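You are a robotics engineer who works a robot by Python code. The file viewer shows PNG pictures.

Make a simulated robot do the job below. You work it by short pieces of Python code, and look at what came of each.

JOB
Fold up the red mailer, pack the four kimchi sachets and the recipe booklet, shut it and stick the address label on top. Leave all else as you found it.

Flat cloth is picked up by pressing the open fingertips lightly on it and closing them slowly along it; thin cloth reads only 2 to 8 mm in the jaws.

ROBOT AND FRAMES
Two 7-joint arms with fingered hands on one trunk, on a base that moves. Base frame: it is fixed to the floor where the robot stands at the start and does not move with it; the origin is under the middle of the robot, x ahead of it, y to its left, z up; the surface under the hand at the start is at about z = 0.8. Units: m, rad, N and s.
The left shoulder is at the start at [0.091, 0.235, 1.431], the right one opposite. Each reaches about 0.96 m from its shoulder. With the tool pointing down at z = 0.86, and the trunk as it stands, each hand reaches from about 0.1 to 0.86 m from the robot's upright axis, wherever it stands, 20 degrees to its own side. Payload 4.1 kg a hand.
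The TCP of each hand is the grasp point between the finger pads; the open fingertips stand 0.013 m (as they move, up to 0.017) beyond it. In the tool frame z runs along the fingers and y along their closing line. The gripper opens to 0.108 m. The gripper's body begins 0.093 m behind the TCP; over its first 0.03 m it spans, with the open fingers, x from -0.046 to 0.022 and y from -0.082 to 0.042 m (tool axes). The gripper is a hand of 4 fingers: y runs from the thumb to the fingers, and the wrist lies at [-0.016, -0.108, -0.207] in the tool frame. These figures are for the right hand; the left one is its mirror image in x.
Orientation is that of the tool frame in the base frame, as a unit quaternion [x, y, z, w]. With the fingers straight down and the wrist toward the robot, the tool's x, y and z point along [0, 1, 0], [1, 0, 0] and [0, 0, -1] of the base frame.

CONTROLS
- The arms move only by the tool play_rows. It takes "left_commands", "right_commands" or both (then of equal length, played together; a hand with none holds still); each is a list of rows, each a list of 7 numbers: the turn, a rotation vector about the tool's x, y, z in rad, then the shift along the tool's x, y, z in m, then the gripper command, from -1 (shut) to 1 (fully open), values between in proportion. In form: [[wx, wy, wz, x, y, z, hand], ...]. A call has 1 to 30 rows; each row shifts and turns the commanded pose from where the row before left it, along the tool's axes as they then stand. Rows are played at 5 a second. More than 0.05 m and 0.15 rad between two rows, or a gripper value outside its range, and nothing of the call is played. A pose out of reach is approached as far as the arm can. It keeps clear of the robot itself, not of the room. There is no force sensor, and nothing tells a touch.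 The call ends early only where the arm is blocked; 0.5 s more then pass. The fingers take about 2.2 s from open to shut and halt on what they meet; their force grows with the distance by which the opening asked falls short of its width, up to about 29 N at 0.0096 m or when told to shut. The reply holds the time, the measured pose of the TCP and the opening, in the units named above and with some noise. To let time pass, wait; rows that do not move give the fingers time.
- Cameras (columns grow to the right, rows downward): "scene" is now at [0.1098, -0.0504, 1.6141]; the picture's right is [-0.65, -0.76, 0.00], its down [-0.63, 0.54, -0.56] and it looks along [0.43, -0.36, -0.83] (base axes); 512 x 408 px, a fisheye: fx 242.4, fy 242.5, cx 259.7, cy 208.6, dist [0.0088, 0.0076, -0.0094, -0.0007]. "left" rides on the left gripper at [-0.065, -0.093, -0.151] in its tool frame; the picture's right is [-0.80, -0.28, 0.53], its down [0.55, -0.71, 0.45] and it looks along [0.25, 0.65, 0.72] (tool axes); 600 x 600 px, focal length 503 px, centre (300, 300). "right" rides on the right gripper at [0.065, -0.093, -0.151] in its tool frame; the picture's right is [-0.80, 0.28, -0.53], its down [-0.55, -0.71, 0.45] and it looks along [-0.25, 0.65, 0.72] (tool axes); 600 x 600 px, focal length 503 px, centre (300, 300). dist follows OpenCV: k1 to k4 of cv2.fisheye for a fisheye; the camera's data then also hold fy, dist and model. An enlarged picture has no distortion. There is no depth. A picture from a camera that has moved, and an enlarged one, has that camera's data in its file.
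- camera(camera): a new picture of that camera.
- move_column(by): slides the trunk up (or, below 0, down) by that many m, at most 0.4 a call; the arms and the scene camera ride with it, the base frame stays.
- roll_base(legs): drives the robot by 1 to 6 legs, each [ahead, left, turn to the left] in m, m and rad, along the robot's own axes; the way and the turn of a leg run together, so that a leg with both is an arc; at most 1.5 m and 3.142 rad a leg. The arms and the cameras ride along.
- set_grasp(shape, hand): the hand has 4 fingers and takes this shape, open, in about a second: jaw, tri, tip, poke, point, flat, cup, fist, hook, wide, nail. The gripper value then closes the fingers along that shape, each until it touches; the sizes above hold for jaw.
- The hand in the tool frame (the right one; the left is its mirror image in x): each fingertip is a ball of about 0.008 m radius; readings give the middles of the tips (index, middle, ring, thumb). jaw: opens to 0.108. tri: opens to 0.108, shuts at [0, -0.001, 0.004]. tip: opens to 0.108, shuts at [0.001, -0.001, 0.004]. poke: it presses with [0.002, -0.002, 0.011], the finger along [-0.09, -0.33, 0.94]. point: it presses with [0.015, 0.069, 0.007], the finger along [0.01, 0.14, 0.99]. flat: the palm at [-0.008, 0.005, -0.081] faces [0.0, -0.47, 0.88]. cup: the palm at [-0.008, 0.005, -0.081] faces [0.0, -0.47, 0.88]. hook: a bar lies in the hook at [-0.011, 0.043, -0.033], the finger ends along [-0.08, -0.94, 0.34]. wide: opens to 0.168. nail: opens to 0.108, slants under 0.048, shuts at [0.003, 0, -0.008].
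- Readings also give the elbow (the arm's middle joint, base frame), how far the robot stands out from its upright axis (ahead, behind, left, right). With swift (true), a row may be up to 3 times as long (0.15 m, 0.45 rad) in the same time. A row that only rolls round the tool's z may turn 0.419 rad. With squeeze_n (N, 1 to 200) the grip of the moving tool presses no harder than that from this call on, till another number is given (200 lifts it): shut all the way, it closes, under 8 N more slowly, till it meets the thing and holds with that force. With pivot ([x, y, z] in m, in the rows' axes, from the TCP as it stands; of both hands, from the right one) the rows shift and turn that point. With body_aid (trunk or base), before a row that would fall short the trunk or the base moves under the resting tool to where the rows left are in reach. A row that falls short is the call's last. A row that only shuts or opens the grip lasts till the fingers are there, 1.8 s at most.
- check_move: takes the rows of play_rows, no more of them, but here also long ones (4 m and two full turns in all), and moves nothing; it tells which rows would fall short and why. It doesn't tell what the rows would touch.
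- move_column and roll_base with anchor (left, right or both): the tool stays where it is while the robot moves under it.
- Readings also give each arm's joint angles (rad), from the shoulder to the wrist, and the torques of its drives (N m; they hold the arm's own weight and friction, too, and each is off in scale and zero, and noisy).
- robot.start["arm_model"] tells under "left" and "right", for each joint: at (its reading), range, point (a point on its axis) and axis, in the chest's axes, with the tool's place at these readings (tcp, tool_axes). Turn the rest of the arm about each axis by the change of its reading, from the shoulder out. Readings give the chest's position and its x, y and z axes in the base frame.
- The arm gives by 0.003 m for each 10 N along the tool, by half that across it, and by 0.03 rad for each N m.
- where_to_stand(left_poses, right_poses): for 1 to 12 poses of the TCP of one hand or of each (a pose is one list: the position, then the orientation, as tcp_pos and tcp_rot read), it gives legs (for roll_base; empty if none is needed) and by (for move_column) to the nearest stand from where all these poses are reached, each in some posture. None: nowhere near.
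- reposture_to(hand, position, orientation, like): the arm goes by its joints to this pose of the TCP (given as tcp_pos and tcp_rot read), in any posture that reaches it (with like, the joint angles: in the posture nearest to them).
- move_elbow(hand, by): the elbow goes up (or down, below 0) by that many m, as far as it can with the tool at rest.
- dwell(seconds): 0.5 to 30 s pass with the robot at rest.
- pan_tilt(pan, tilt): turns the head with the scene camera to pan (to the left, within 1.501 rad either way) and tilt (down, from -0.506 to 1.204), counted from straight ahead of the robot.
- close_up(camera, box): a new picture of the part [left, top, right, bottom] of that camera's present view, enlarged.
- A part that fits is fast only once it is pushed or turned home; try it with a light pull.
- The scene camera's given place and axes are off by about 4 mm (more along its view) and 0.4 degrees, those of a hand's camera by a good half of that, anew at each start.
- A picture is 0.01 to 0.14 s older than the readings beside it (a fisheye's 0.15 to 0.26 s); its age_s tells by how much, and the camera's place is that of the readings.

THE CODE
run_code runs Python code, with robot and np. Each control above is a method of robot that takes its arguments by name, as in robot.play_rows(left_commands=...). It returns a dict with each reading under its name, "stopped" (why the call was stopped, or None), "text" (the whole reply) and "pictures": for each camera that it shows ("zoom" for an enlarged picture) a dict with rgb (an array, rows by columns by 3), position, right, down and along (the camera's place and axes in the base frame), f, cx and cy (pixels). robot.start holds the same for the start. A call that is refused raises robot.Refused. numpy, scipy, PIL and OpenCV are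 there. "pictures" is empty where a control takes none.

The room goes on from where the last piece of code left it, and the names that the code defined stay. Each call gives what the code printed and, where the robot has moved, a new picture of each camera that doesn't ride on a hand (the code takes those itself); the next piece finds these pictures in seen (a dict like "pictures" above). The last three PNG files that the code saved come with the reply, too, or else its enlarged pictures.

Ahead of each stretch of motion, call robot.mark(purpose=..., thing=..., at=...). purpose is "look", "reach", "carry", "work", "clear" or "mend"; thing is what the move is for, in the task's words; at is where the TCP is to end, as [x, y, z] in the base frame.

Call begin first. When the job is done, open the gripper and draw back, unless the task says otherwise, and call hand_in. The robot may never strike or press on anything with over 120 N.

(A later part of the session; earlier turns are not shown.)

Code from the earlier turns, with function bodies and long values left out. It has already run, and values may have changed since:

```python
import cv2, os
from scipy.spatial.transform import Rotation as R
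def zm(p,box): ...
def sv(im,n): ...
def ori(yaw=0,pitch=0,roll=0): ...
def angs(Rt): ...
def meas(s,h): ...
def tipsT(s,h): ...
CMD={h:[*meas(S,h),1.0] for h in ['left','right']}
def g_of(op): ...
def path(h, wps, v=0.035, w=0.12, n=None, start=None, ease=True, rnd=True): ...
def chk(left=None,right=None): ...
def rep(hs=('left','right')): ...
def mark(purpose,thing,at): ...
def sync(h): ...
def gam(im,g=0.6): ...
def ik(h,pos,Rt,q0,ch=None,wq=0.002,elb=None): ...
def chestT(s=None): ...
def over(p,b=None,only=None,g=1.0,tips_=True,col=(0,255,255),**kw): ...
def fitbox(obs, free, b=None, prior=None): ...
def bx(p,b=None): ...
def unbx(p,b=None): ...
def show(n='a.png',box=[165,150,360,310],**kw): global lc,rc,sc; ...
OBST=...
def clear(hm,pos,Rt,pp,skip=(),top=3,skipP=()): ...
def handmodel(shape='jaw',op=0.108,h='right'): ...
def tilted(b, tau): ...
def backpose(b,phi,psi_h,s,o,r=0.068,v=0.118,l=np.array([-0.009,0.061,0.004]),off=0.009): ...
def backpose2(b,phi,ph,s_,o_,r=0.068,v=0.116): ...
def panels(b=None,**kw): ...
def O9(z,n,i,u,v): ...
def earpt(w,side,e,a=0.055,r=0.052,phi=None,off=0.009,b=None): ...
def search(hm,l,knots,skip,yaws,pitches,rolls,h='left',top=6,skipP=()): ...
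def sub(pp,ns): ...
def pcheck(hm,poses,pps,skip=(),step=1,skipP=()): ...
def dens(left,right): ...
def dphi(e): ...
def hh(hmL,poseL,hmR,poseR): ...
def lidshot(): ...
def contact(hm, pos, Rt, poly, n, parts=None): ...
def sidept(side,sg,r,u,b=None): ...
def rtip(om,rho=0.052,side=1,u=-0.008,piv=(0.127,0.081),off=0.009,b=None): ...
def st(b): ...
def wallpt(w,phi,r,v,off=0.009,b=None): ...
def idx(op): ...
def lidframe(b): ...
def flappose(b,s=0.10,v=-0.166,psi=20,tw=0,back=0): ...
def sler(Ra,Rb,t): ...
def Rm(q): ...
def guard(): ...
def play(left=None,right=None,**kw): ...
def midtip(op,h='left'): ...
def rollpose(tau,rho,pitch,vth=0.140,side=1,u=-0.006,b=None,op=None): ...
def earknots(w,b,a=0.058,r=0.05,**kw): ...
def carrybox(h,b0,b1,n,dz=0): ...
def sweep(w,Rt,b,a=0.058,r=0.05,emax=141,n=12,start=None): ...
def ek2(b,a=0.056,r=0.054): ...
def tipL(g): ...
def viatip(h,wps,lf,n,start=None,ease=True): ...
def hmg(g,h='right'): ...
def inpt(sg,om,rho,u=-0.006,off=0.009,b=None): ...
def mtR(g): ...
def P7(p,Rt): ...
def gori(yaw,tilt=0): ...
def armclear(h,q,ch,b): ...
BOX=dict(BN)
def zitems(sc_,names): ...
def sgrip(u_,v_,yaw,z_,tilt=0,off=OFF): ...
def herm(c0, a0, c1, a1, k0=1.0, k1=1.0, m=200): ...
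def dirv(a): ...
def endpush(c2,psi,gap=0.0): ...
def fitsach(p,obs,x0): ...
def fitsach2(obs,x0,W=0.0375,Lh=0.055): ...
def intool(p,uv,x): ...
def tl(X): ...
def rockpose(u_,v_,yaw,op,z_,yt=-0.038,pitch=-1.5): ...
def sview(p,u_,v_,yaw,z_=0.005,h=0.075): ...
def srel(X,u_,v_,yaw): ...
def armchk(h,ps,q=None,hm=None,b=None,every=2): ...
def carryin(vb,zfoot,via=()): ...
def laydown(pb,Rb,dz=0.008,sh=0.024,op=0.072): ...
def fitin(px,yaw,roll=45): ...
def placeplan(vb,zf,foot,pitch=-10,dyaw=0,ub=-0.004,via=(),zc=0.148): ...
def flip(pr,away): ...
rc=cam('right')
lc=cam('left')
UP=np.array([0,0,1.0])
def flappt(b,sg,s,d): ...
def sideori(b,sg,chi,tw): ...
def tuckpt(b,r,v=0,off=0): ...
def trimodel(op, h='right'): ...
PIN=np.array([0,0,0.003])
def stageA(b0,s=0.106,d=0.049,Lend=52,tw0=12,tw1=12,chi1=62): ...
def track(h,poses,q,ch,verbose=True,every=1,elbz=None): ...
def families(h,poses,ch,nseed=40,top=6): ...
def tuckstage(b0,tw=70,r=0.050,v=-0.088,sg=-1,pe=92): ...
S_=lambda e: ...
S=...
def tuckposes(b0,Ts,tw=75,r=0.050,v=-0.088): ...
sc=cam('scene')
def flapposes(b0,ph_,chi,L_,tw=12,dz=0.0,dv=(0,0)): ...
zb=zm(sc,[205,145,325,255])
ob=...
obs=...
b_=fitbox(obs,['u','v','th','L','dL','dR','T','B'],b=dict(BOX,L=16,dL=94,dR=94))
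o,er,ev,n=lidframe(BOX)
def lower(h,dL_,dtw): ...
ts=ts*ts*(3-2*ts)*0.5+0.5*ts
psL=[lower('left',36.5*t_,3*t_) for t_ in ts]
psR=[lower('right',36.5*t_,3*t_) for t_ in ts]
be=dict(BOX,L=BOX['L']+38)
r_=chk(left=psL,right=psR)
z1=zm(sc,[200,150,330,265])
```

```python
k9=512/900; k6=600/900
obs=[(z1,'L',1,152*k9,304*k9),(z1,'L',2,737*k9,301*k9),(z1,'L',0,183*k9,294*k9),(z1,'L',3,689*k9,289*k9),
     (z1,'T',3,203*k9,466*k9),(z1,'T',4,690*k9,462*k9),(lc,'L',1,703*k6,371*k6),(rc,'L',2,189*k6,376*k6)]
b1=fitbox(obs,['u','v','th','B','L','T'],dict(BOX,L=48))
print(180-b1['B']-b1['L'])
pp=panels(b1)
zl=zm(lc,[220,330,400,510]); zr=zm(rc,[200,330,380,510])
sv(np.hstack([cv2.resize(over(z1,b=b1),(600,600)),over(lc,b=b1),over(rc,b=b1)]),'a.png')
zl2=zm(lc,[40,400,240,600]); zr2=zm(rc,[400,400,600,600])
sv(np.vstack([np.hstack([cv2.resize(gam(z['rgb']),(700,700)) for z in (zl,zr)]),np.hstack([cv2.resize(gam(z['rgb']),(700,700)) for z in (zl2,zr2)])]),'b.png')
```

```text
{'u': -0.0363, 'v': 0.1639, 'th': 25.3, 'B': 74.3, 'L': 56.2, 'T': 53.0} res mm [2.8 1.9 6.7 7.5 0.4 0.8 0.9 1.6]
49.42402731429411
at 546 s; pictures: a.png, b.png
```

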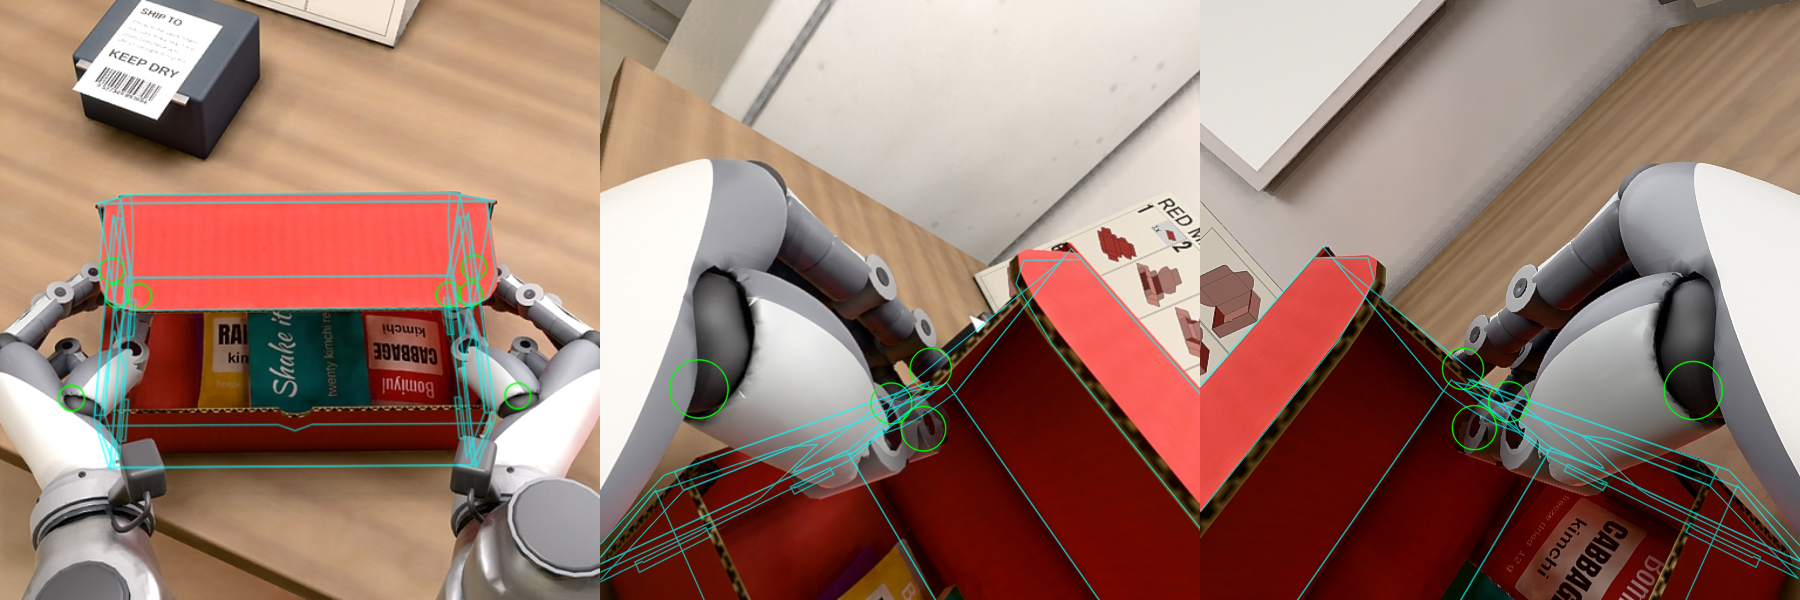

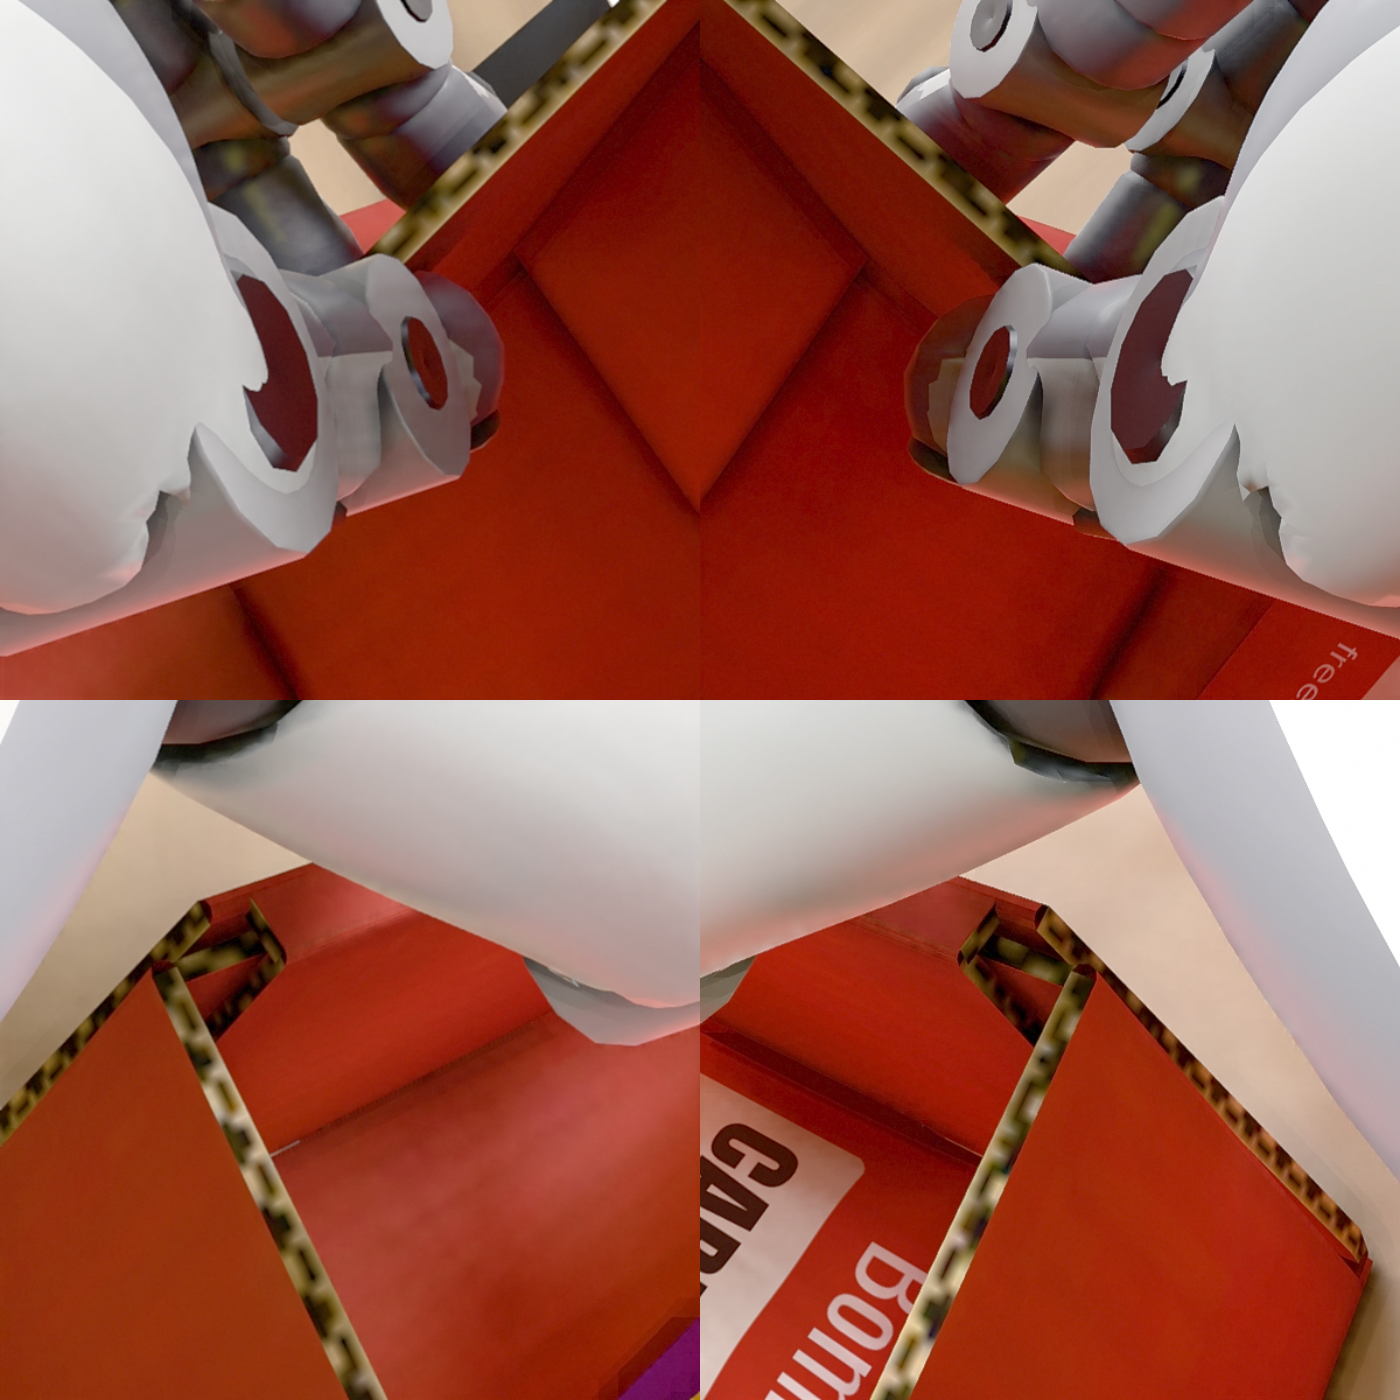

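```python
def zp(z,x,y): return (z,x*z['rgb'].shape[1]/700,y*z['rgb'].shape[0]/700)
def ob(z,n,i,x,y): a=zp(z,x,y); return (z,n,i,a[1],a[2])
obs2=[(z1,'L',1,152*k9,304*k9),(z1,'L',2,737*k9,301*k9),
     (z1,'T',3,203*k9,466*k9),(z1,'T',4,690*k9,462*k9),(lc,'L',1,703*k6,371*k6),(rc,'L',2,189*k6,376*k6),
     ob(zl2,'F',1,165,272),ob(zr2,'F',5,383,272),ob(zl2,'sL',1,185,225),ob(zr2,'sR',1,360,228),
     (z1,'F',3,443*k9,624*k9),(lc,'L',0,533*k6,593*k6),(rc,'L',3,362*k6,594*k6),(z1,'L',0,183*k9,295*k9),(z1,'L',3,689*k9,290*k9)]
for free in (['u','v','th','B','L','T','F'],['u','v','th','B','L','T','F','z','tilt']):
    b2=fitbox(obs2,free,dict(BOX,L=48)); print(180-b2['B']-b2['L']+b2['tilt'])
sv(np.hstack([cv2.resize(over(z1,b=b2),(600,600)),over(lc,b=b2),over(rc,b=b2)]),'a.png')
```

```text
{'u': -0.0285, 'v': 0.1679, 'th': 25.3, 'B': 81.8, 'L': 49.1, 'T': 51.3, 'F': 86.3} res mm [3.6 2.5 1.2 1.3 1.6 2.8 0.2 1.  0.9 0.8 1.2 2.1 3.7 6.4 7.2]
49.07122407280502
{'u': -0.0276, 'v': 0.1683, 'th': 25.3, 'B': 82.0, 'L': 48.8, 'T': 53.3, 'F': 85.8, 'z': -0.0021, 'tilt': -0.4} res mm [2.9 1.6 0.7 0.6 0.7 1.3 0.4 0.8 0.6 0.6 1.1 1.2 3.  6.7 7.7]
48.83619236015086
at 546 s; pictures: a.png
```

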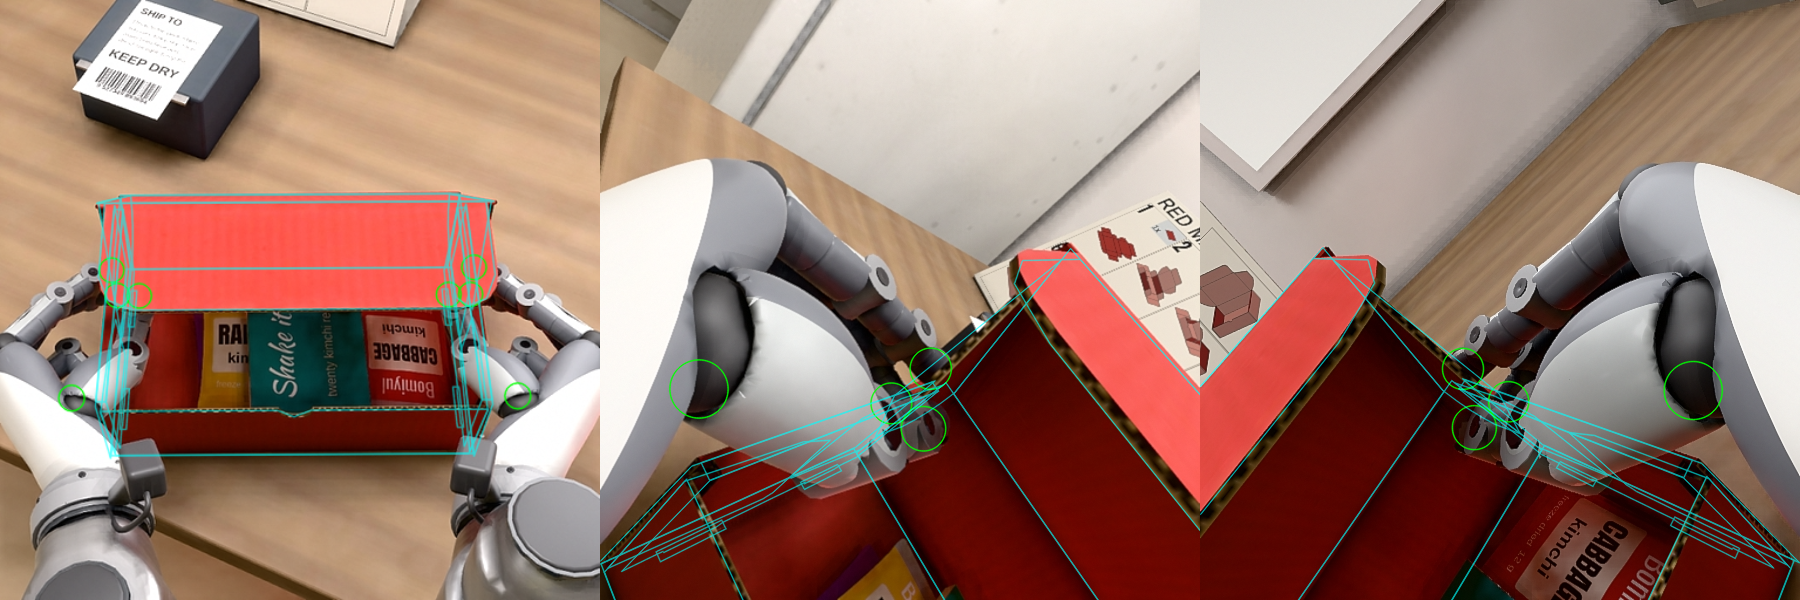

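```python
b2=fitbox(obs2[:-2],['u','v','th','B','L','T','F'],dict(BOX,L=48))
BOX.update(b2); print(BOX)
o_,er_,ev_,n_=lidframe(BOX)
for h in ('left','right'):
    p,Rt=meas(S,h)[:2]
    print(h,unbx(p).round(4),unbx(CMD[h][0]).round(4),angs(Rt),'s,d',((p-o_)@er_).round(4),(-(p-o_)@n_).round(4),'v',((p-o_)@ev_).round(4), S[h+'_opening'] if h+'_opening' in S else [k for k in S if k.startswith(h)])
    print(clear(trimodel(0.003,h),p,Rt,panels(BOX),top=6))
print(OBST, PIN)
```

```text
{'u': -0.0288, 'v': 0.1678, 'th': 25.3, 'B': 78.6, 'L': 52.9, 'T': 52.3, 'F': 86.5} res mm [2.9 1.4 0.7 0.4 0.7 1.1 0.3 1.  1.2 0.8 1.2 2.9 4.1]
{'u': -0.028821221816165216, 'v': 0.16783420640403499, 'th': 25.290821416672596, 'tilt': 0, 'z': 0, 'F': 86.545647573043, 'B': 78.62440191831233, 'L': 52.946250772959246, 'T': 52.32025275339284, 'eFL': 92, 'eFR': 90, 'eBL': 90, 'eBR': 90, 'sL': 90, 'sR': 90, 'aL': 90, 'aR': 90, 'bL': 90, 'bR': 90, 'dL': 94.62057446818687, 'dR': 94.61080870824576, 'roll': 0}
left [-0.0234  0.1088  0.1215] [-0.0226  0.1058  0.1192] [ 94.03663537  -3.84946607 -75.76545209] s,d 0.1115 0.0616 v 0.1088 0.0012
[(-7.4, 'i2', 'dL'), (15.8, 'r1', 'aL'), (15.8, 'r1', 'sL'), (17.3, 'r1', 'bL'), (18.0, 'r1', 'eFL'), (20.8, 'r2', 'F')]
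right [-0.0226 -0.1105  0.1199] [-0.0221 -0.107   0.118 ] [-44.89870982  -5.26616567  75.59657498] s,d 0.1098 0.0621 v -0.1105 0.0
[(-5.6, 'i2', 'dR'), (14.6, 'r1', 'aR'), (14.6, 'r1', 'sR'), (16.6, 'r1', 'bR'), (16.8, 'r1', 'eFR'), (20.1, 'r2', 'F')]
{'table': ([-0.185, -0.368, -0.03], [0.57, 0.7, 0]), 'disp': ([0.105, 0.31, 0], [0.235, 0.43, 0.075]), 'card': ([0.305, 0.22, 0], [0.5, 0.7, 0.3]), 'table2': ([-0.2, -1.5, 0.02], [0.6, -0.378, 0.056])} [0.    0.    0.003]
at 546 s; pictures: none, as the robot has not moved
```

```python
za=zm(sc,[215,178,245,208]); zb=zm(sc,[290,178,320,208])
zc1=zm(lc,[320,360,400,440]); zc2=zm(rc,[200,360,280,440])
sv(np.vstack([np.hstack([cv2.resize(over(z,only=['B','L','T'],tips_=False,B=82,L=49),(700,700)) for z in (za,zb)]),np.hstack([cv2.resize(over(z,only=['B','L'],tips_=False,g=0.6,B=82,L=49),(700,700)) for z in (zc1,zc2)])]),'b.png')
```

```text
at 546 s; pictures: b.png
```

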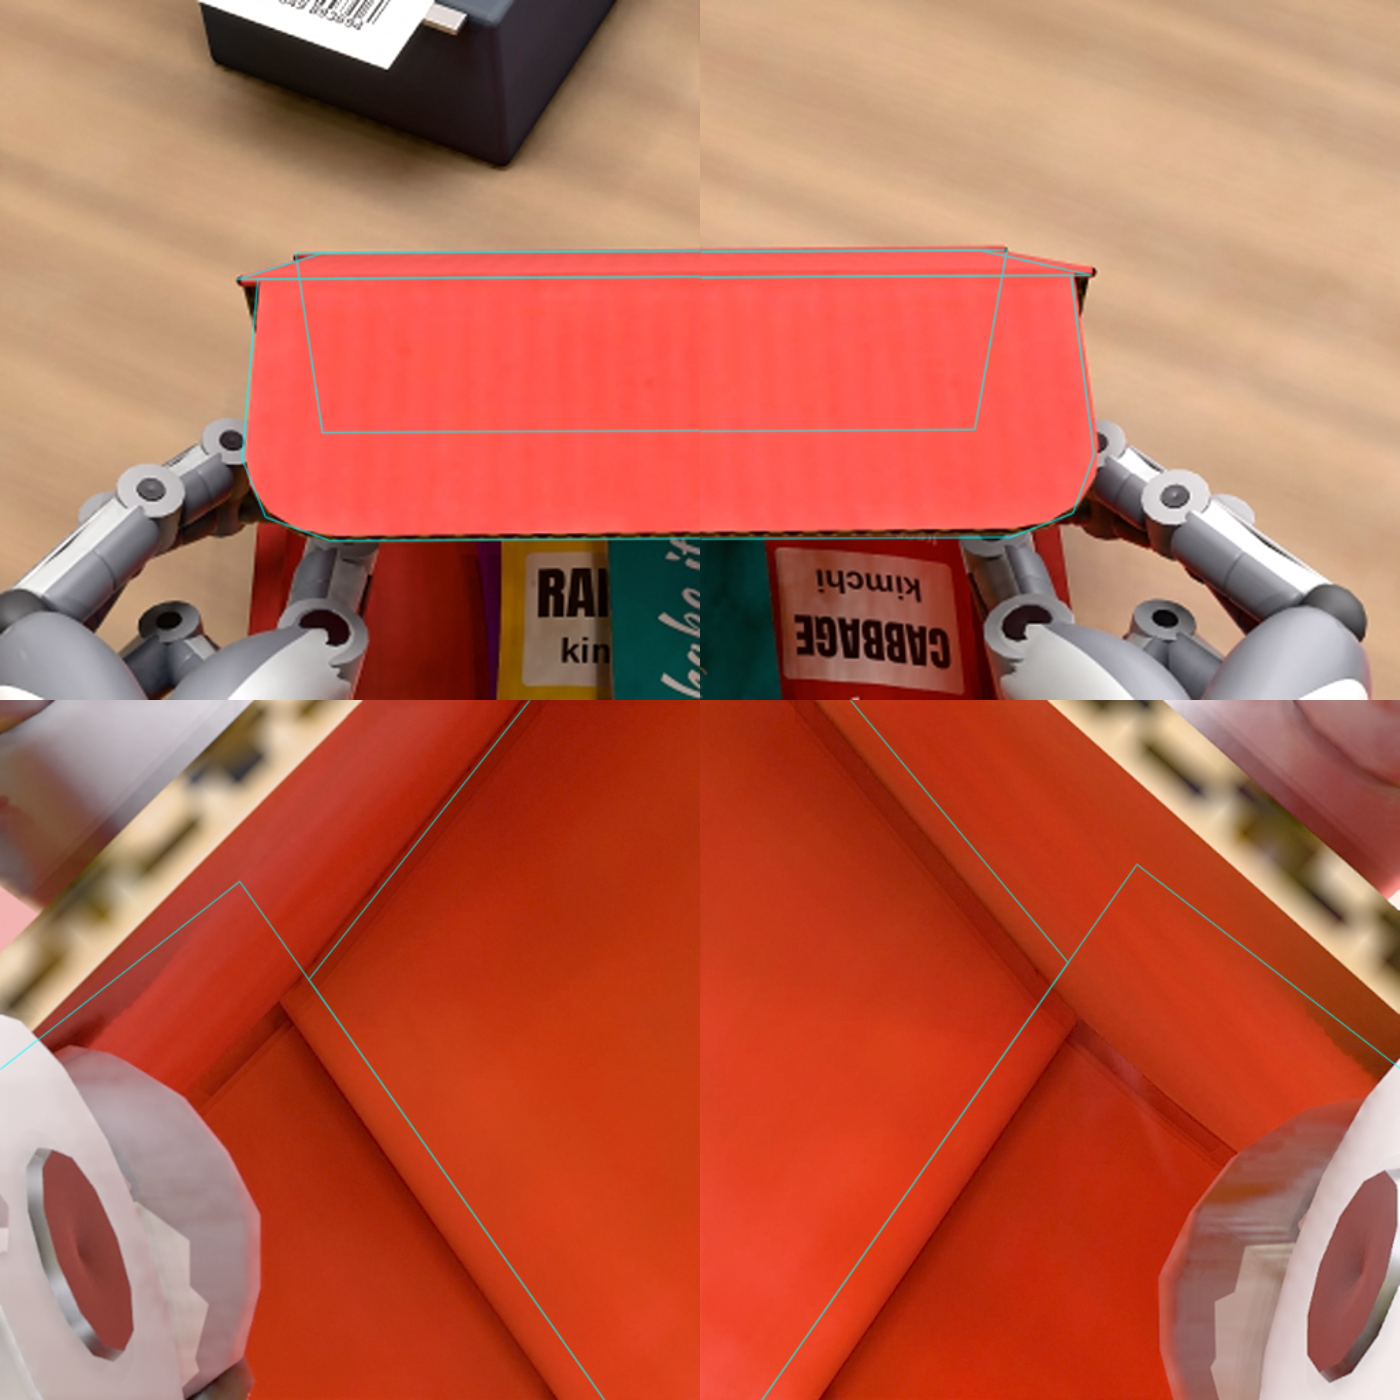

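```python
BOX.update(B=82.0,L=49.0,F=86.0,T=52.0)
def bstate(al,tau,b=None):
    b=b or BOX; return dict(b,L=180-b['B']-al,T=tau,dL=89,dR=89)
OPC=0.05; VC=0.03
def thumbpos(b,r): return tuckpt(b,r,VC,0.0095)
def closer(al,tau,r,pitch=None,op=OPC,press=0.0,dyaw=0):
    b=bstate(al,tau); tp=thumbpos(b,r); o_,er_,ev_,n_=lidframe(b)
    tl=np.array([0.005*op/0.108,-(op/2+0.008),0.002]); fl=np.array([0,op/2+0.008,0.004])
    def pose(pt):
        Rt=ori(b['th']+dyaw,pt,0); return tp-Rt@tl,Rt
    from scipy.optimize import brentq
    gap=lambda pt:(pose(pt)[0]+pose(pt)[1]@fl-o_)@n_-0.0095+press
    pc=brentq(gap,-60,90-al+10) if gap(-60)*gap(90-al+10)<0 else np.nan
    pt=pc if pitch is None else max(pitch,pc)
    p,Rt=pose(pt); return (p,Rt,g_of(op)),pt,pc,(p+Rt@fl-o_)@er_,b
hmc=trimodel(OPC,'left')
for al,tau,r,pt in [(49,52,47,30),(47,62,48,30),(43,80,50,30),(38,95,52,32),(33,102,52,36),(28,102,50,40),(24,102,46,None),(21,100,40,None),(18,98,34,None)]:
    ps,pt,pc,s_,b_=closer(al,tau,r,pt)
    print(al,tau,r,'pitch %.0f contact %.0f s %.3f'%(pt,pc,s_),'tcp',unbx(ps[0]).round(3),'thumb',unbx(thumbpos(b_,r/1000)).round(3) if 0 else '', )
```

```text
49 52 47 pitch 30 contact nan s 29.089 tcp [-4.6921e+01  2.8000e-02 -2.2320e+00] thumb 
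47 62 48 pitch 30 contact nan s 22.686 tcp [-4.6356e+01  2.8000e-02 -1.2199e+01] thumb 
43 80 50 pitch 30 contact nan s 8.831 tcp [-3.9935e+01  2.8000e-02 -2.9876e+01] thumb 
38 95 52 pitch 32 contact nan s -4.387 tcp [-2.8336e+01  2.8000e-02 -4.3408e+01] thumb 
33 102 52 pitch 36 contact nan s -10.668 tcp [-1.8661e+01  2.8000e-02 -4.8355e+01] thumb 
28 102 50 pitch 40 contact nan s -10.253 tcp [-1.3816e+01  2.8000e-02 -4.7883e+01] thumb 
24 102 46 pitch nan contact nan s nan tcp [nan nan nan] thumb 
21 100 40 pitch nan contact nan s nan tcp [nan nan nan] thumb 
18 98 34 pitch nan contact nan s nan tcp [nan nan nan] thumb
at 546 s; pictures: none, as the robot has not moved
```

```python
for al,tau,r,pt in [(49,52,47,30),(47,62,48,30),(43,80,50,30),(38,95,52,32),(33,102,52,36),(28,102,50,40),(24,102,46,None),(21,100,40,None),(18,98,34,None)]:
    ps,pt,pc,s_,b_=closer(al,tau,r/1000,pt)
    print(al,tau,r,'pitch %.0f contact %.0f s %.3f'%(pt,pc,s_),'tcp',unbx(ps[0]).round(3),'thumb',unbx(thumbpos(b_,r/1000)).round(3)[[0,2]],'tip',unbx(tuckpt(b_,0.072)).round(3)[[0,2]])
    N_,P_,R_=hmc; k_=~(np.isin(N_,['t2','i2','m2'])&(P_[:,2]>-0.003))
    print('     ',clear((N_[k_],P_[k_],R_[k_]),ps[0],ps[1],panels(b_),top=3))
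```

```text
49 52 47 pitch 30 contact -9 s 0.182 tcp [-0.033  0.028  0.226] thumb [-0.06   0.208] tip [-0.085  0.197]
      [(4.4, 't2', 'T'), (36.1, 'i2', 'L'), (86.6, 'm2', 'dL')]
47 62 48 pitch 30 contact 1 s 0.174 tcp [-0.038  0.028  0.212] thumb [-0.066  0.193] tip [-0.087  0.178]
      [(5.1, 't2', 'T'), (25.7, 'i2', 'L'), (81.1, 'm2', 'dL')]
43 80 50 pitch 30 contact 19 s 0.157 tcp [-0.043  0.028  0.185] thumb [-0.071  0.166] tip [-0.082  0.146]
      [(5.8, 't2', 'T'), (8.3, 'i2', 'L'), (69.4, 'r0', 'dL')]
38 95 52 pitch 34 contact 34 s 0.143 tcp [-0.044  0.028  0.16 ] thumb [-0.07  0.14] tip [-0.073  0.118]
      [(2.4, 'i2', 'L'), (4.6, 'i2', 'T'), (55.9, 't2', 'F')]
33 102 52 pitch 39 contact 39 s 0.137 tcp [-0.045  0.028  0.144] thumb [-0.07   0.122] tip [-0.068  0.1  ]
      [(2.4, 'i2', 'L'), (5.6, 't2', 'T'), (37.8, 't2', 'F')]
28 102 50 pitch 40 contact 40 s 0.132 tcp [-0.048  0.028  0.132] thumb [-0.072  0.109] tip [-0.069  0.086]
      [(3.0, 'i2', 'L'), (5.4, 't2', 'T'), (25.2, 't2', 'F')]
24 102 46 pitch 37 contact 37 s 0.126 tcp [-0.048  0.028  0.123] thumb [-0.073  0.102] tip [-0.069  0.074]
      [(3.9, 'i2', 'L'), (5.1, 't2', 'T'), (18.0, 't2', 'F')]
21 100 40 pitch 31 contact 31 s 0.120 tcp [-0.047  0.028  0.118] thumb [-0.074  0.1  ] tip [-0.071  0.066]
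      [(4.7, 't2', 'T'), (4.9, 'i2', 'L'), (16.1, 't2', 'F')]
18 98 34 pitch 26 contact 26 s 0.116 tcp [-0.047  0.028  0.114] thumb [-0.075  0.097] tip [-0.073  0.058]
      [(4.4, 't2', 'T'), (5.6, 'i2', 'L'), (14.1, 't2', 'F')]
at 546 s; pictures: none, as the robot has not moved
```

```python
eu=dirv(BOX['th']); ev=dirv(BOX['th']+90)
pL,RL,_=CMD['left']; bfree=dict(BOX,dL=89)
pc0=closer(49,52,0.047,33)[0]; pc1=closer(48.5,59,0.047,33)[0]
Rc=pc0[1]; print(np.degrees(R.from_matrix(RL.T@Rc).magnitude()))
g28=g_of(0.028)
seg1=path('left',[(pL+ev*0.009+UP*0.002,RL,g28)],n=4,ease=False)
wp=[(pL+ev*0.018-eu*0.03+UP*0.003,RL,g28),(pL+ev*0.040-eu*0.055+UP*0.008,RL,g28),(bx([-0.105,0.165,0.165]),sler(RL,Rc,0.15),g_of(0.035)),(bx([-0.10,0.15,0.235]),sler(RL,Rc,0.5),g_of(0.045)),(bx([-0.06,0.085,0.268]),sler(RL,Rc,0.88),pc0[2]),(pc0[0]+UP*0.028,Rc,pc0[2]),(pc0[0]+UP*0.010,Rc,pc0[2])]
seg2=path('left',wp,v=0.03,w=0.12,start=seg1[-1])
psL=seg1+seg2; print(len(psL))
q=np.array(S['left_joint angles']); ch=chestT()
# other hand as point cloud
def cloud(h,p,Rt,op): N_,P_,R_=trimodel(op,h); return p+P_@Rt.T,R_,N_
def hh(a,b):
    d=np.linalg.norm(a[0][:,None]-b[0][None],axis=2)-a[1][:,None]-b[1][None]; i,j=np.unravel_index(d.argmin(),d.shape); return round(d.min()*1000),str(a[2][i]),str(b[2][j])
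def op_of(g): return (g+1)/2*0.108
cr=cloud('right',*meas(S,'right')[:2],0.003)
for i,(p,Rt,g) in enumerate(psL):
    q,e,el=ik('left',p,Rt,q,ch)
    print(i,(unbx(p)*1000).round(0),q.round(2),'e%.3f'%e,clear(trimodel(op_of(g),'left'),p,Rt,panels(bfree),top=2),hh(cloud('left',p,Rt,op_of(g)),cr))
r=chk(left=psL)
```

```text
86.2912898006917
24
0 [-23. 108. 120.] [-0.29  0.08 -0.68  1.87 -1.34 -0.83  2.75] e0.000 [(-8.9, 'i2', 'dL'), (14.4, 'r1', 'aL')] (113, 'wrist', 'wrist')
1 [-23. 110. 120.] [-0.29  0.09 -0.68  1.88 -1.34 -0.83  2.75] e0.000 [(-5.8, 'i2', 'dL'), (15.3, 'r1', 'aL')] (116, 'wrist', 'wrist')
2 [-23. 113. 121.] [-0.29  0.09 -0.68  1.88 -1.33 -0.83  2.75] e0.000 [(-0.4, 'i2', 'dL'), (16.3, 'r1', 'aL')] (118, 'wrist', 'wrist')
3 [-23. 115. 121.] [-0.29  0.09 -0.67  1.89 -1.33 -0.83  2.75] e0.000 [(5.0, 'i2', 'dL'), (17.5, 'r1', 'aL')] (120, 'wrist', 'wrist')
4 [-27. 116. 121.] [-0.3   0.1  -0.68  1.9  -1.33 -0.83  2.75] e0.000 [(6.2, 'i2', 'dL'), (18.1, 'r1', 'aL')] (121, 'wrist', 'wrist')
5 [-39. 120. 122.] [-0.33  0.12 -0.69  1.92 -1.35 -0.83  2.76] e0.000 [(9.7, 'i2', 'dL'), (20.1, 'r1', 'sL')] (126, 'wrist', 'wrist')
6 [-58. 128. 123.] [-0.37  0.15 -0.69  1.96 -1.37 -0.82  2.78] e0.000 [(17.1, 't2', 'dL'), (29.5, 'm2', 'aL')] (136, 'wrist', 'wrist')
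7 [-78. 146. 128.] [-0.43  0.2  -0.69  2.02 -1.37 -0.81  2.79] e0.000 [(34.3, 't2', 'dL'), (38.5, 't2', 'F')] (158, 'wrist', 'wrist')
8 [-92. 156. 147.] [-0.45  0.25 -0.71  2.12 -1.31 -0.83  2.62] e0.000 [(52.6, 't2', 'dL'), (55.8, 't2', 'T')] (178, 'wrist', 'wrist')
9 [-105.  165.  166.] [-0.46  0.3  -0.73  2.22 -1.25 -0.86  2.44] e0.000 [(55.4, 't2', 'T'), (73.0, 't2', 'dL')] (194, 'cam', 'cam')
10 [-104.  161.  182.] [-0.42  0.32 -0.77  2.28 -1.19 -0.92  2.25] e0.000 [(47.7, 't2', 'T'), (78.2, 't2', 'dL')] (190, 'cam', 'cam')
11 [-103.  158.  197.] [-0.38  0.34 -0.81  2.34 -1.12 -0.99  2.07] e0.000 [(42.6, 't2', 'T'), (79.1, 'i2', 'L')] (187, 'cam', 'cam')
12 [-102.  155.  212.] [-0.32  0.35 -0.84  2.4  -1.07 -1.07  1.89] e0.000 [(40.8, 't2', 'T'), (77.6, 'i2', 'L')] (186, 'cam', 'cam')
13 [-101.  152.  228.] [-0.26  0.36 -0.88  2.45 -1.01 -1.16  1.71] e0.000 [(42.8, 't2', 'T'), (79.4, 'i2', 'L')] (185, 'cam', 'cam')
14 [-96. 143. 238.] [-0.18  0.34 -0.92  2.48 -0.97 -1.25  1.54] e0.000 [(41.0, 't2', 'T'), (77.0, 'i2', 'L')] (178, 'cam', 'cam')
15 [-88. 130. 245.] [-0.1   0.31 -0.95  2.48 -0.94 -1.34  1.39] e0.000 [(35.5, 't2', 'T'), (71.3, 'i2', 'L')] (165, 'cam', 'cam')
16 [-80. 117. 252.] [-0.01  0.28 -0.97  2.48 -0.9  -1.43  1.25] e0.000 [(33.3, 't2', 'T'), (67.3, 'm2', 'L')] (154, 'cam', 'cam')
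17 [-72. 104. 258.] [ 0.07  0.24 -0.99  2.47 -0.87 -1.51  1.12] e0.000 [(34.6, 't2', 'T'), (67.7, 'm2', 'L')] (143, 'cam', 'cam')
18 [-64.  91. 265.] [ 0.15  0.21 -1.01  2.45 -0.83 -1.6   1.  ] e0.000 [(39.2, 't2', 'T'), (71.9, 'm2', 'L')] (133, 'cam', 'cam')
19 [-53.  71. 265.] [ 0.22  0.17 -1.02  2.4  -0.8  -1.64  0.93] e0.000 [(38.5, 't2', 'T'), (70.1, 'm2', 'L')] (116, 'cam', 'cam')
20 [-42.  46. 259.] [ 0.28  0.13 -1.04  2.32 -0.79 -1.66  0.89] e0.000 [(32.6, 't2', 'T'), (58.7, 't2', 'L')] (94, 'cam', 'cam')
21 [-34.  28. 254.] [ 0.31  0.11 -1.05  2.26 -0.77 -1.67  0.86] e0.000 [(27.4, 't2', 'T'), (49.4, 't2', 'L')] (79, 'cam', 'cam')
22 [-34.  28. 241.] [ 0.29  0.13 -1.06  2.24 -0.78 -1.64  0.89] e0.000 [(14.7, 't2', 'T'), (43.0, 't2', 'L')] (67, 'cam', 'cam')
23 [-34.  28. 237.] [ 0.29  0.13 -1.06  2.24 -0.79 -1.63  0.9 ] e0.000 [(10.5, 't2', 'T'), (41.4, 't2', 'L')] (63, 'cam', 'cam')
every row is in reach
left fingertips at the last pose, as now bent (base frame): [[0.538, -0.308, 1.041], [0.531, -0.288, 1.04], [0.477, -0.281, 1.097], [0.517, -0.301, 1.032]]
at 546 s; pictures: scene
```

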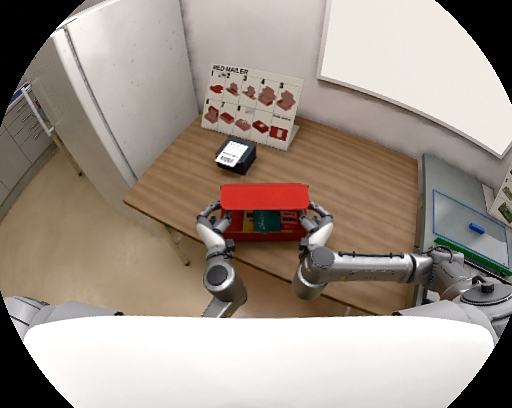

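```python
wp=[(pL+ev*0.018-eu*0.026+UP*0.003,RL,g28),(pL+ev*0.042-eu*0.048+UP*0.008,RL,g28),(bx([-0.078,0.18,0.165]),sler(RL,Rc,0.15),g_of(0.035)),(bx([-0.07,0.175,0.23]),sler(RL,Rc,0.45),g_of(0.045))]
seg2=path('left',wp,v=0.03,w=0.12,start=seg1[-1])
psL=seg1+seg2
q=np.array(S['left_joint angles'])
worst=[]
for i,(p,Rt,g) in enumerate(psL):
    q,e,el=ik('left',p,Rt,q,ch); worst.append((clear(trimodel(op_of(g),'left'),p,Rt,panels(bfree),top=1)[0],round(q[3],2)))
print(worst)
r=chk(left=psL)
if 'every row' in r['text'] and min(w[0][0] for w in worst[4:])>3:
    mark('clear','left lid flap of the red mailer',psL[-1][0])
    play(left=psL)
    show('a.png',box=[200,150,330,265],dL=89)
```

```text
[((-8.9, 'i2', 'dL'), np.float64(1.87)), ((-5.8, 'i2', 'dL'), np.float64(1.88)), ((-0.4, 'i2', 'dL'), np.float64(1.88)), ((5.0, 'i2', 'dL'), np.float64(1.89)), ((7.6, 'i2', 'dL'), np.float64(1.9)), ((13.1, 't2', 'dL'), np.float64(1.95)), ((26.5, 't2', 'dL'), np.float64(2.01)), ((38.3, 't2', 'dL'), np.float64(2.1)), ((55.5, 't2', 'T'), np.float64(2.19)), ((48.4, 't2', 'T'), np.float64(2.26)), ((43.1, 't2', 'T'), np.float64(2.32)), ((41.5, 't2', 'T'), np.float64(2.38)), ((43.3, 't2', 'T'), np.float64(2.43)), ((44.6, 't2', 'T'), np.float64(2.44))]
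every row is in reach
left fingertips at the last pose, as now bent (base frame): [[0.474, -0.161, 1.041], [0.465, -0.15, 1.026], [0.393, -0.132, 1.054], [0.457, -0.169, 1.027]]
left tcp [-165.1  295.1  229.8] err [ 1.8 -1.1 -0.2] ang [ 43.9  33.8 -43.4] rerr 0.005 open 0.0424 tri
   tips [[-147.2, 315.2, 246.1], [-156.0, 325.2, 233.1], [-228.9, 304.7, 243.8], [-175.6, 270.9, 214.1]]
   q [-0.202, 0.412, -0.794, 2.457, -0.901, -1.164, 1.733] elbow [-0.66  0.31  0.14]
   tau [3.54, 1.1, 3.04, 7.65, -1.76, 1.02, -0.09]
t 549.7 chest [-0.504 -0.035  0.491]
at 550 s; pictures: scene, a.png
```

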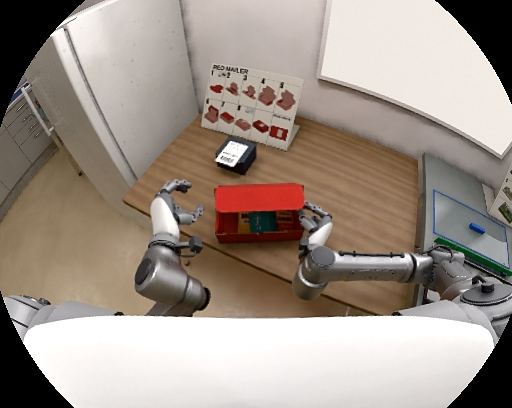

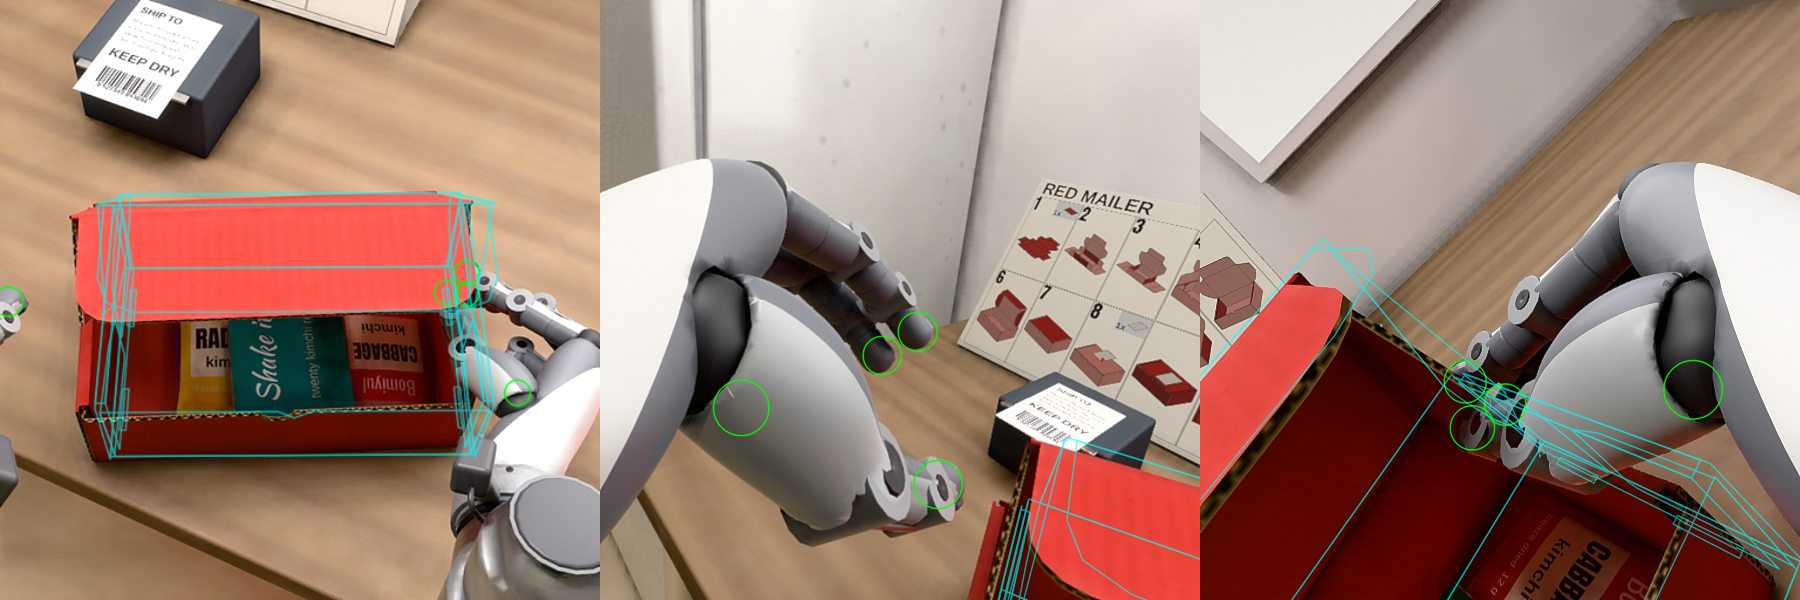

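```python
z1=zm(sc,[205,160,320,260]); zl=zm(lc,[370,420,550,600]); zr=zm(rc,[60,250,260,450]); zr2=zm(rc,[400,400,600,600])
sv(np.hstack([cv2.resize(z1['rgb'],(900,int(900*z1['rgb'].shape[0]/z1['rgb'].shape[1])),interpolation=cv2.INTER_CUBIC)]),'a.png')
sv(np.hstack([cv2.resize(gam(z['rgb'],0.8),(600,600)) for z in (zl,zr,zr2)]),'b.png')
print(z1['rgb'].shape,zl['rgb'].shape)
```

```text
(512, 512, 3) (600, 600, 3)
at 550 s; pictures: a.png, b.png
```

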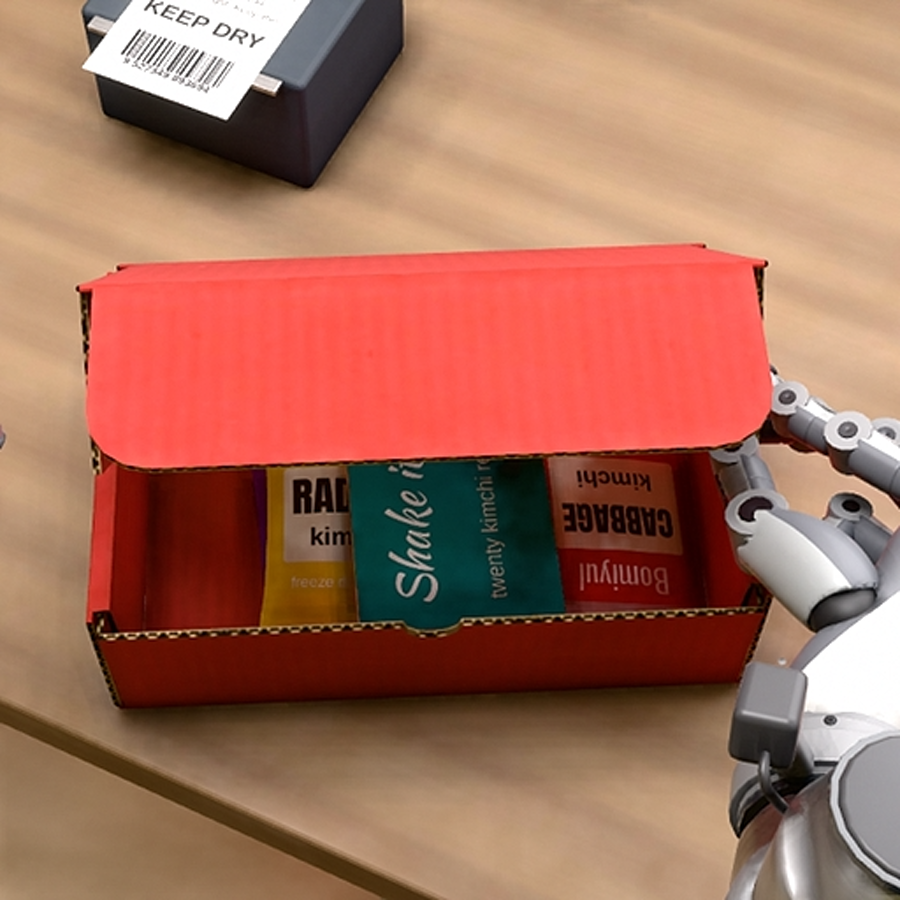

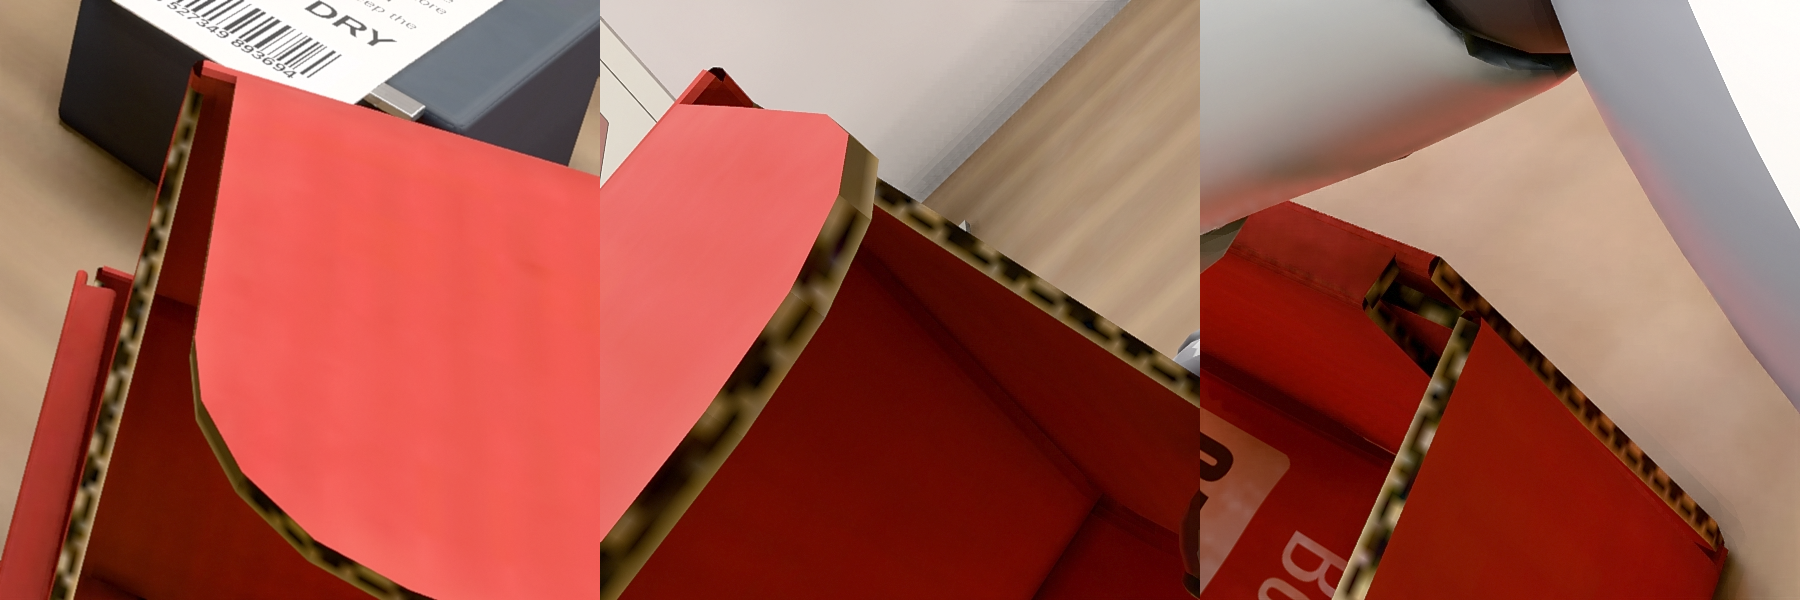

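```python
obs=[(z1,'L',1,82*k9,291*k9),(z1,'L',2,764*k9,263*k9),(z1,'B',1,120*k9,269*k9),(z1,'B',2,703*k9,247*k9),(z1,'F',1,100*k9,637*k9),(z1,'F',3,434*k9,634*k9),(z1,'F',0,121*k9,707*k9),
     (z1,'T',3,143*k9,470*k9),(z1,'T',4,714*k9,448*k9),(zl,'L',1,202,70),(zl,'B',1,102,273),(zr,'L',2,118,76),(zr2,'F',5,268,320),(zr2,'sR',1,238,265)]
b2=fitbox(obs,['u','v','th','B','L','T','F'],BOX); print(180-b2['B']-b2['L'])
b3=fitbox(obs,['u','v','th','B','L','T','F','z','tilt','roll'],BOX); print(180-b3['B']-b3['L'])
sv(np.hstack([cv2.resize(over(z1,b=b2,dL=89,dR=89),(600,600)),over(lc,b=b2,dL=89,dR=89),over(rc,b=b2,dL=89,dR=89)]),'a.png')
rep(['right'])
```

```text
{'u': -0.0346, 'v': 0.1815, 'th': 27.6, 'B': 86.3, 'L': 45.0, 'T': 48.4, 'F': 84.8} res mm [1.8 1.7 1.4 0.7 1.4 0.9 2.  1.3 1.1 0.8 2.4 2.  0.5 0.6]
48.71198123521527
{'u': -0.0345, 'v': 0.1812, 'th': 27.5, 'B': 85.7, 'L': 46.0, 'T': 50.3, 'F': 84.2, 'z': -0.002, 'tilt': -0.9, 'roll': -0.1} res mm [1.1 0.9 0.5 0.7 1.1 0.9 2.3 1.9 0.2 0.4 1.1 0.8 0.3 0.9]
48.31590199161673
right tcp [ -1.4  60.3 120.1] err [ 1.7 -1.3  2.1] ang [-44.5  -5.6  75.3] rerr 0.006 open 0.0 tri
   tips [[8.0, 62.2, 127.4], [4.1, 57.9, 110.1], [-53.2, 5.3, 112.3], [-6.8, 69.3, 120.0]]
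   q [0.44, 0.712, -1.288, 2.293, 2.375, 1.737, -0.19] elbow [-0.09 -0.34  0.22]
   tau [9.58, 4.25, 3.29, 7.41, -0.3, -0.24, -0.21]
t 549.7 chest [-0.504 -0.035  0.491]
at 550 s; pictures: a.png
```

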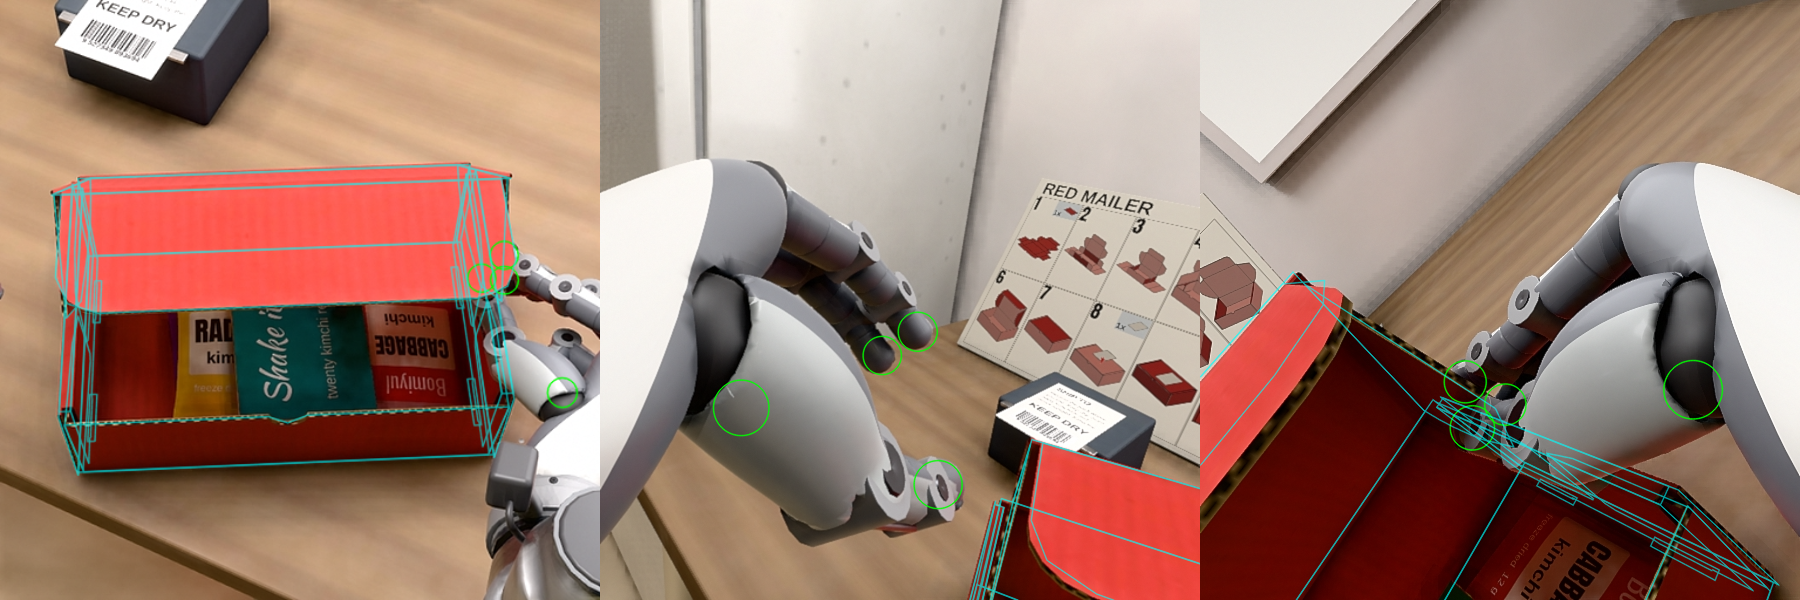

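```python
BOX.update(u=-0.0346,v=0.1815,th=27.55,B=85.5,L=46.0,T=49.5,F=84.7,dL=89,dR=88)
print(unbx(meas(S,'right')[0]),unbx(tipsT(S,'right')) if tipsT.__code__.co_argcount==2 else '')
zr=zm(rc,[130,290,330,490]); zr3=zm(rc,[200,370,290,460])
sv(np.hstack([cv2.resize(over(zr,only=['dR','bR'],tips_=False,g=0.7),(800,800)),cv2.resize(gam(zr3['rgb'],0.55),(800,800))]),'b.png')
```

```text
[-0.0265853  -0.12283213  0.1201    ] [[-0.01734589 -0.12545908  0.12741044]
 [-0.02286265 -0.12748849  0.11013656]
 [-0.09797121 -0.14767239  0.11227548]
 [-0.02727813 -0.11233753  0.1200412 ]]
at 550 s; pictures: b.png
```

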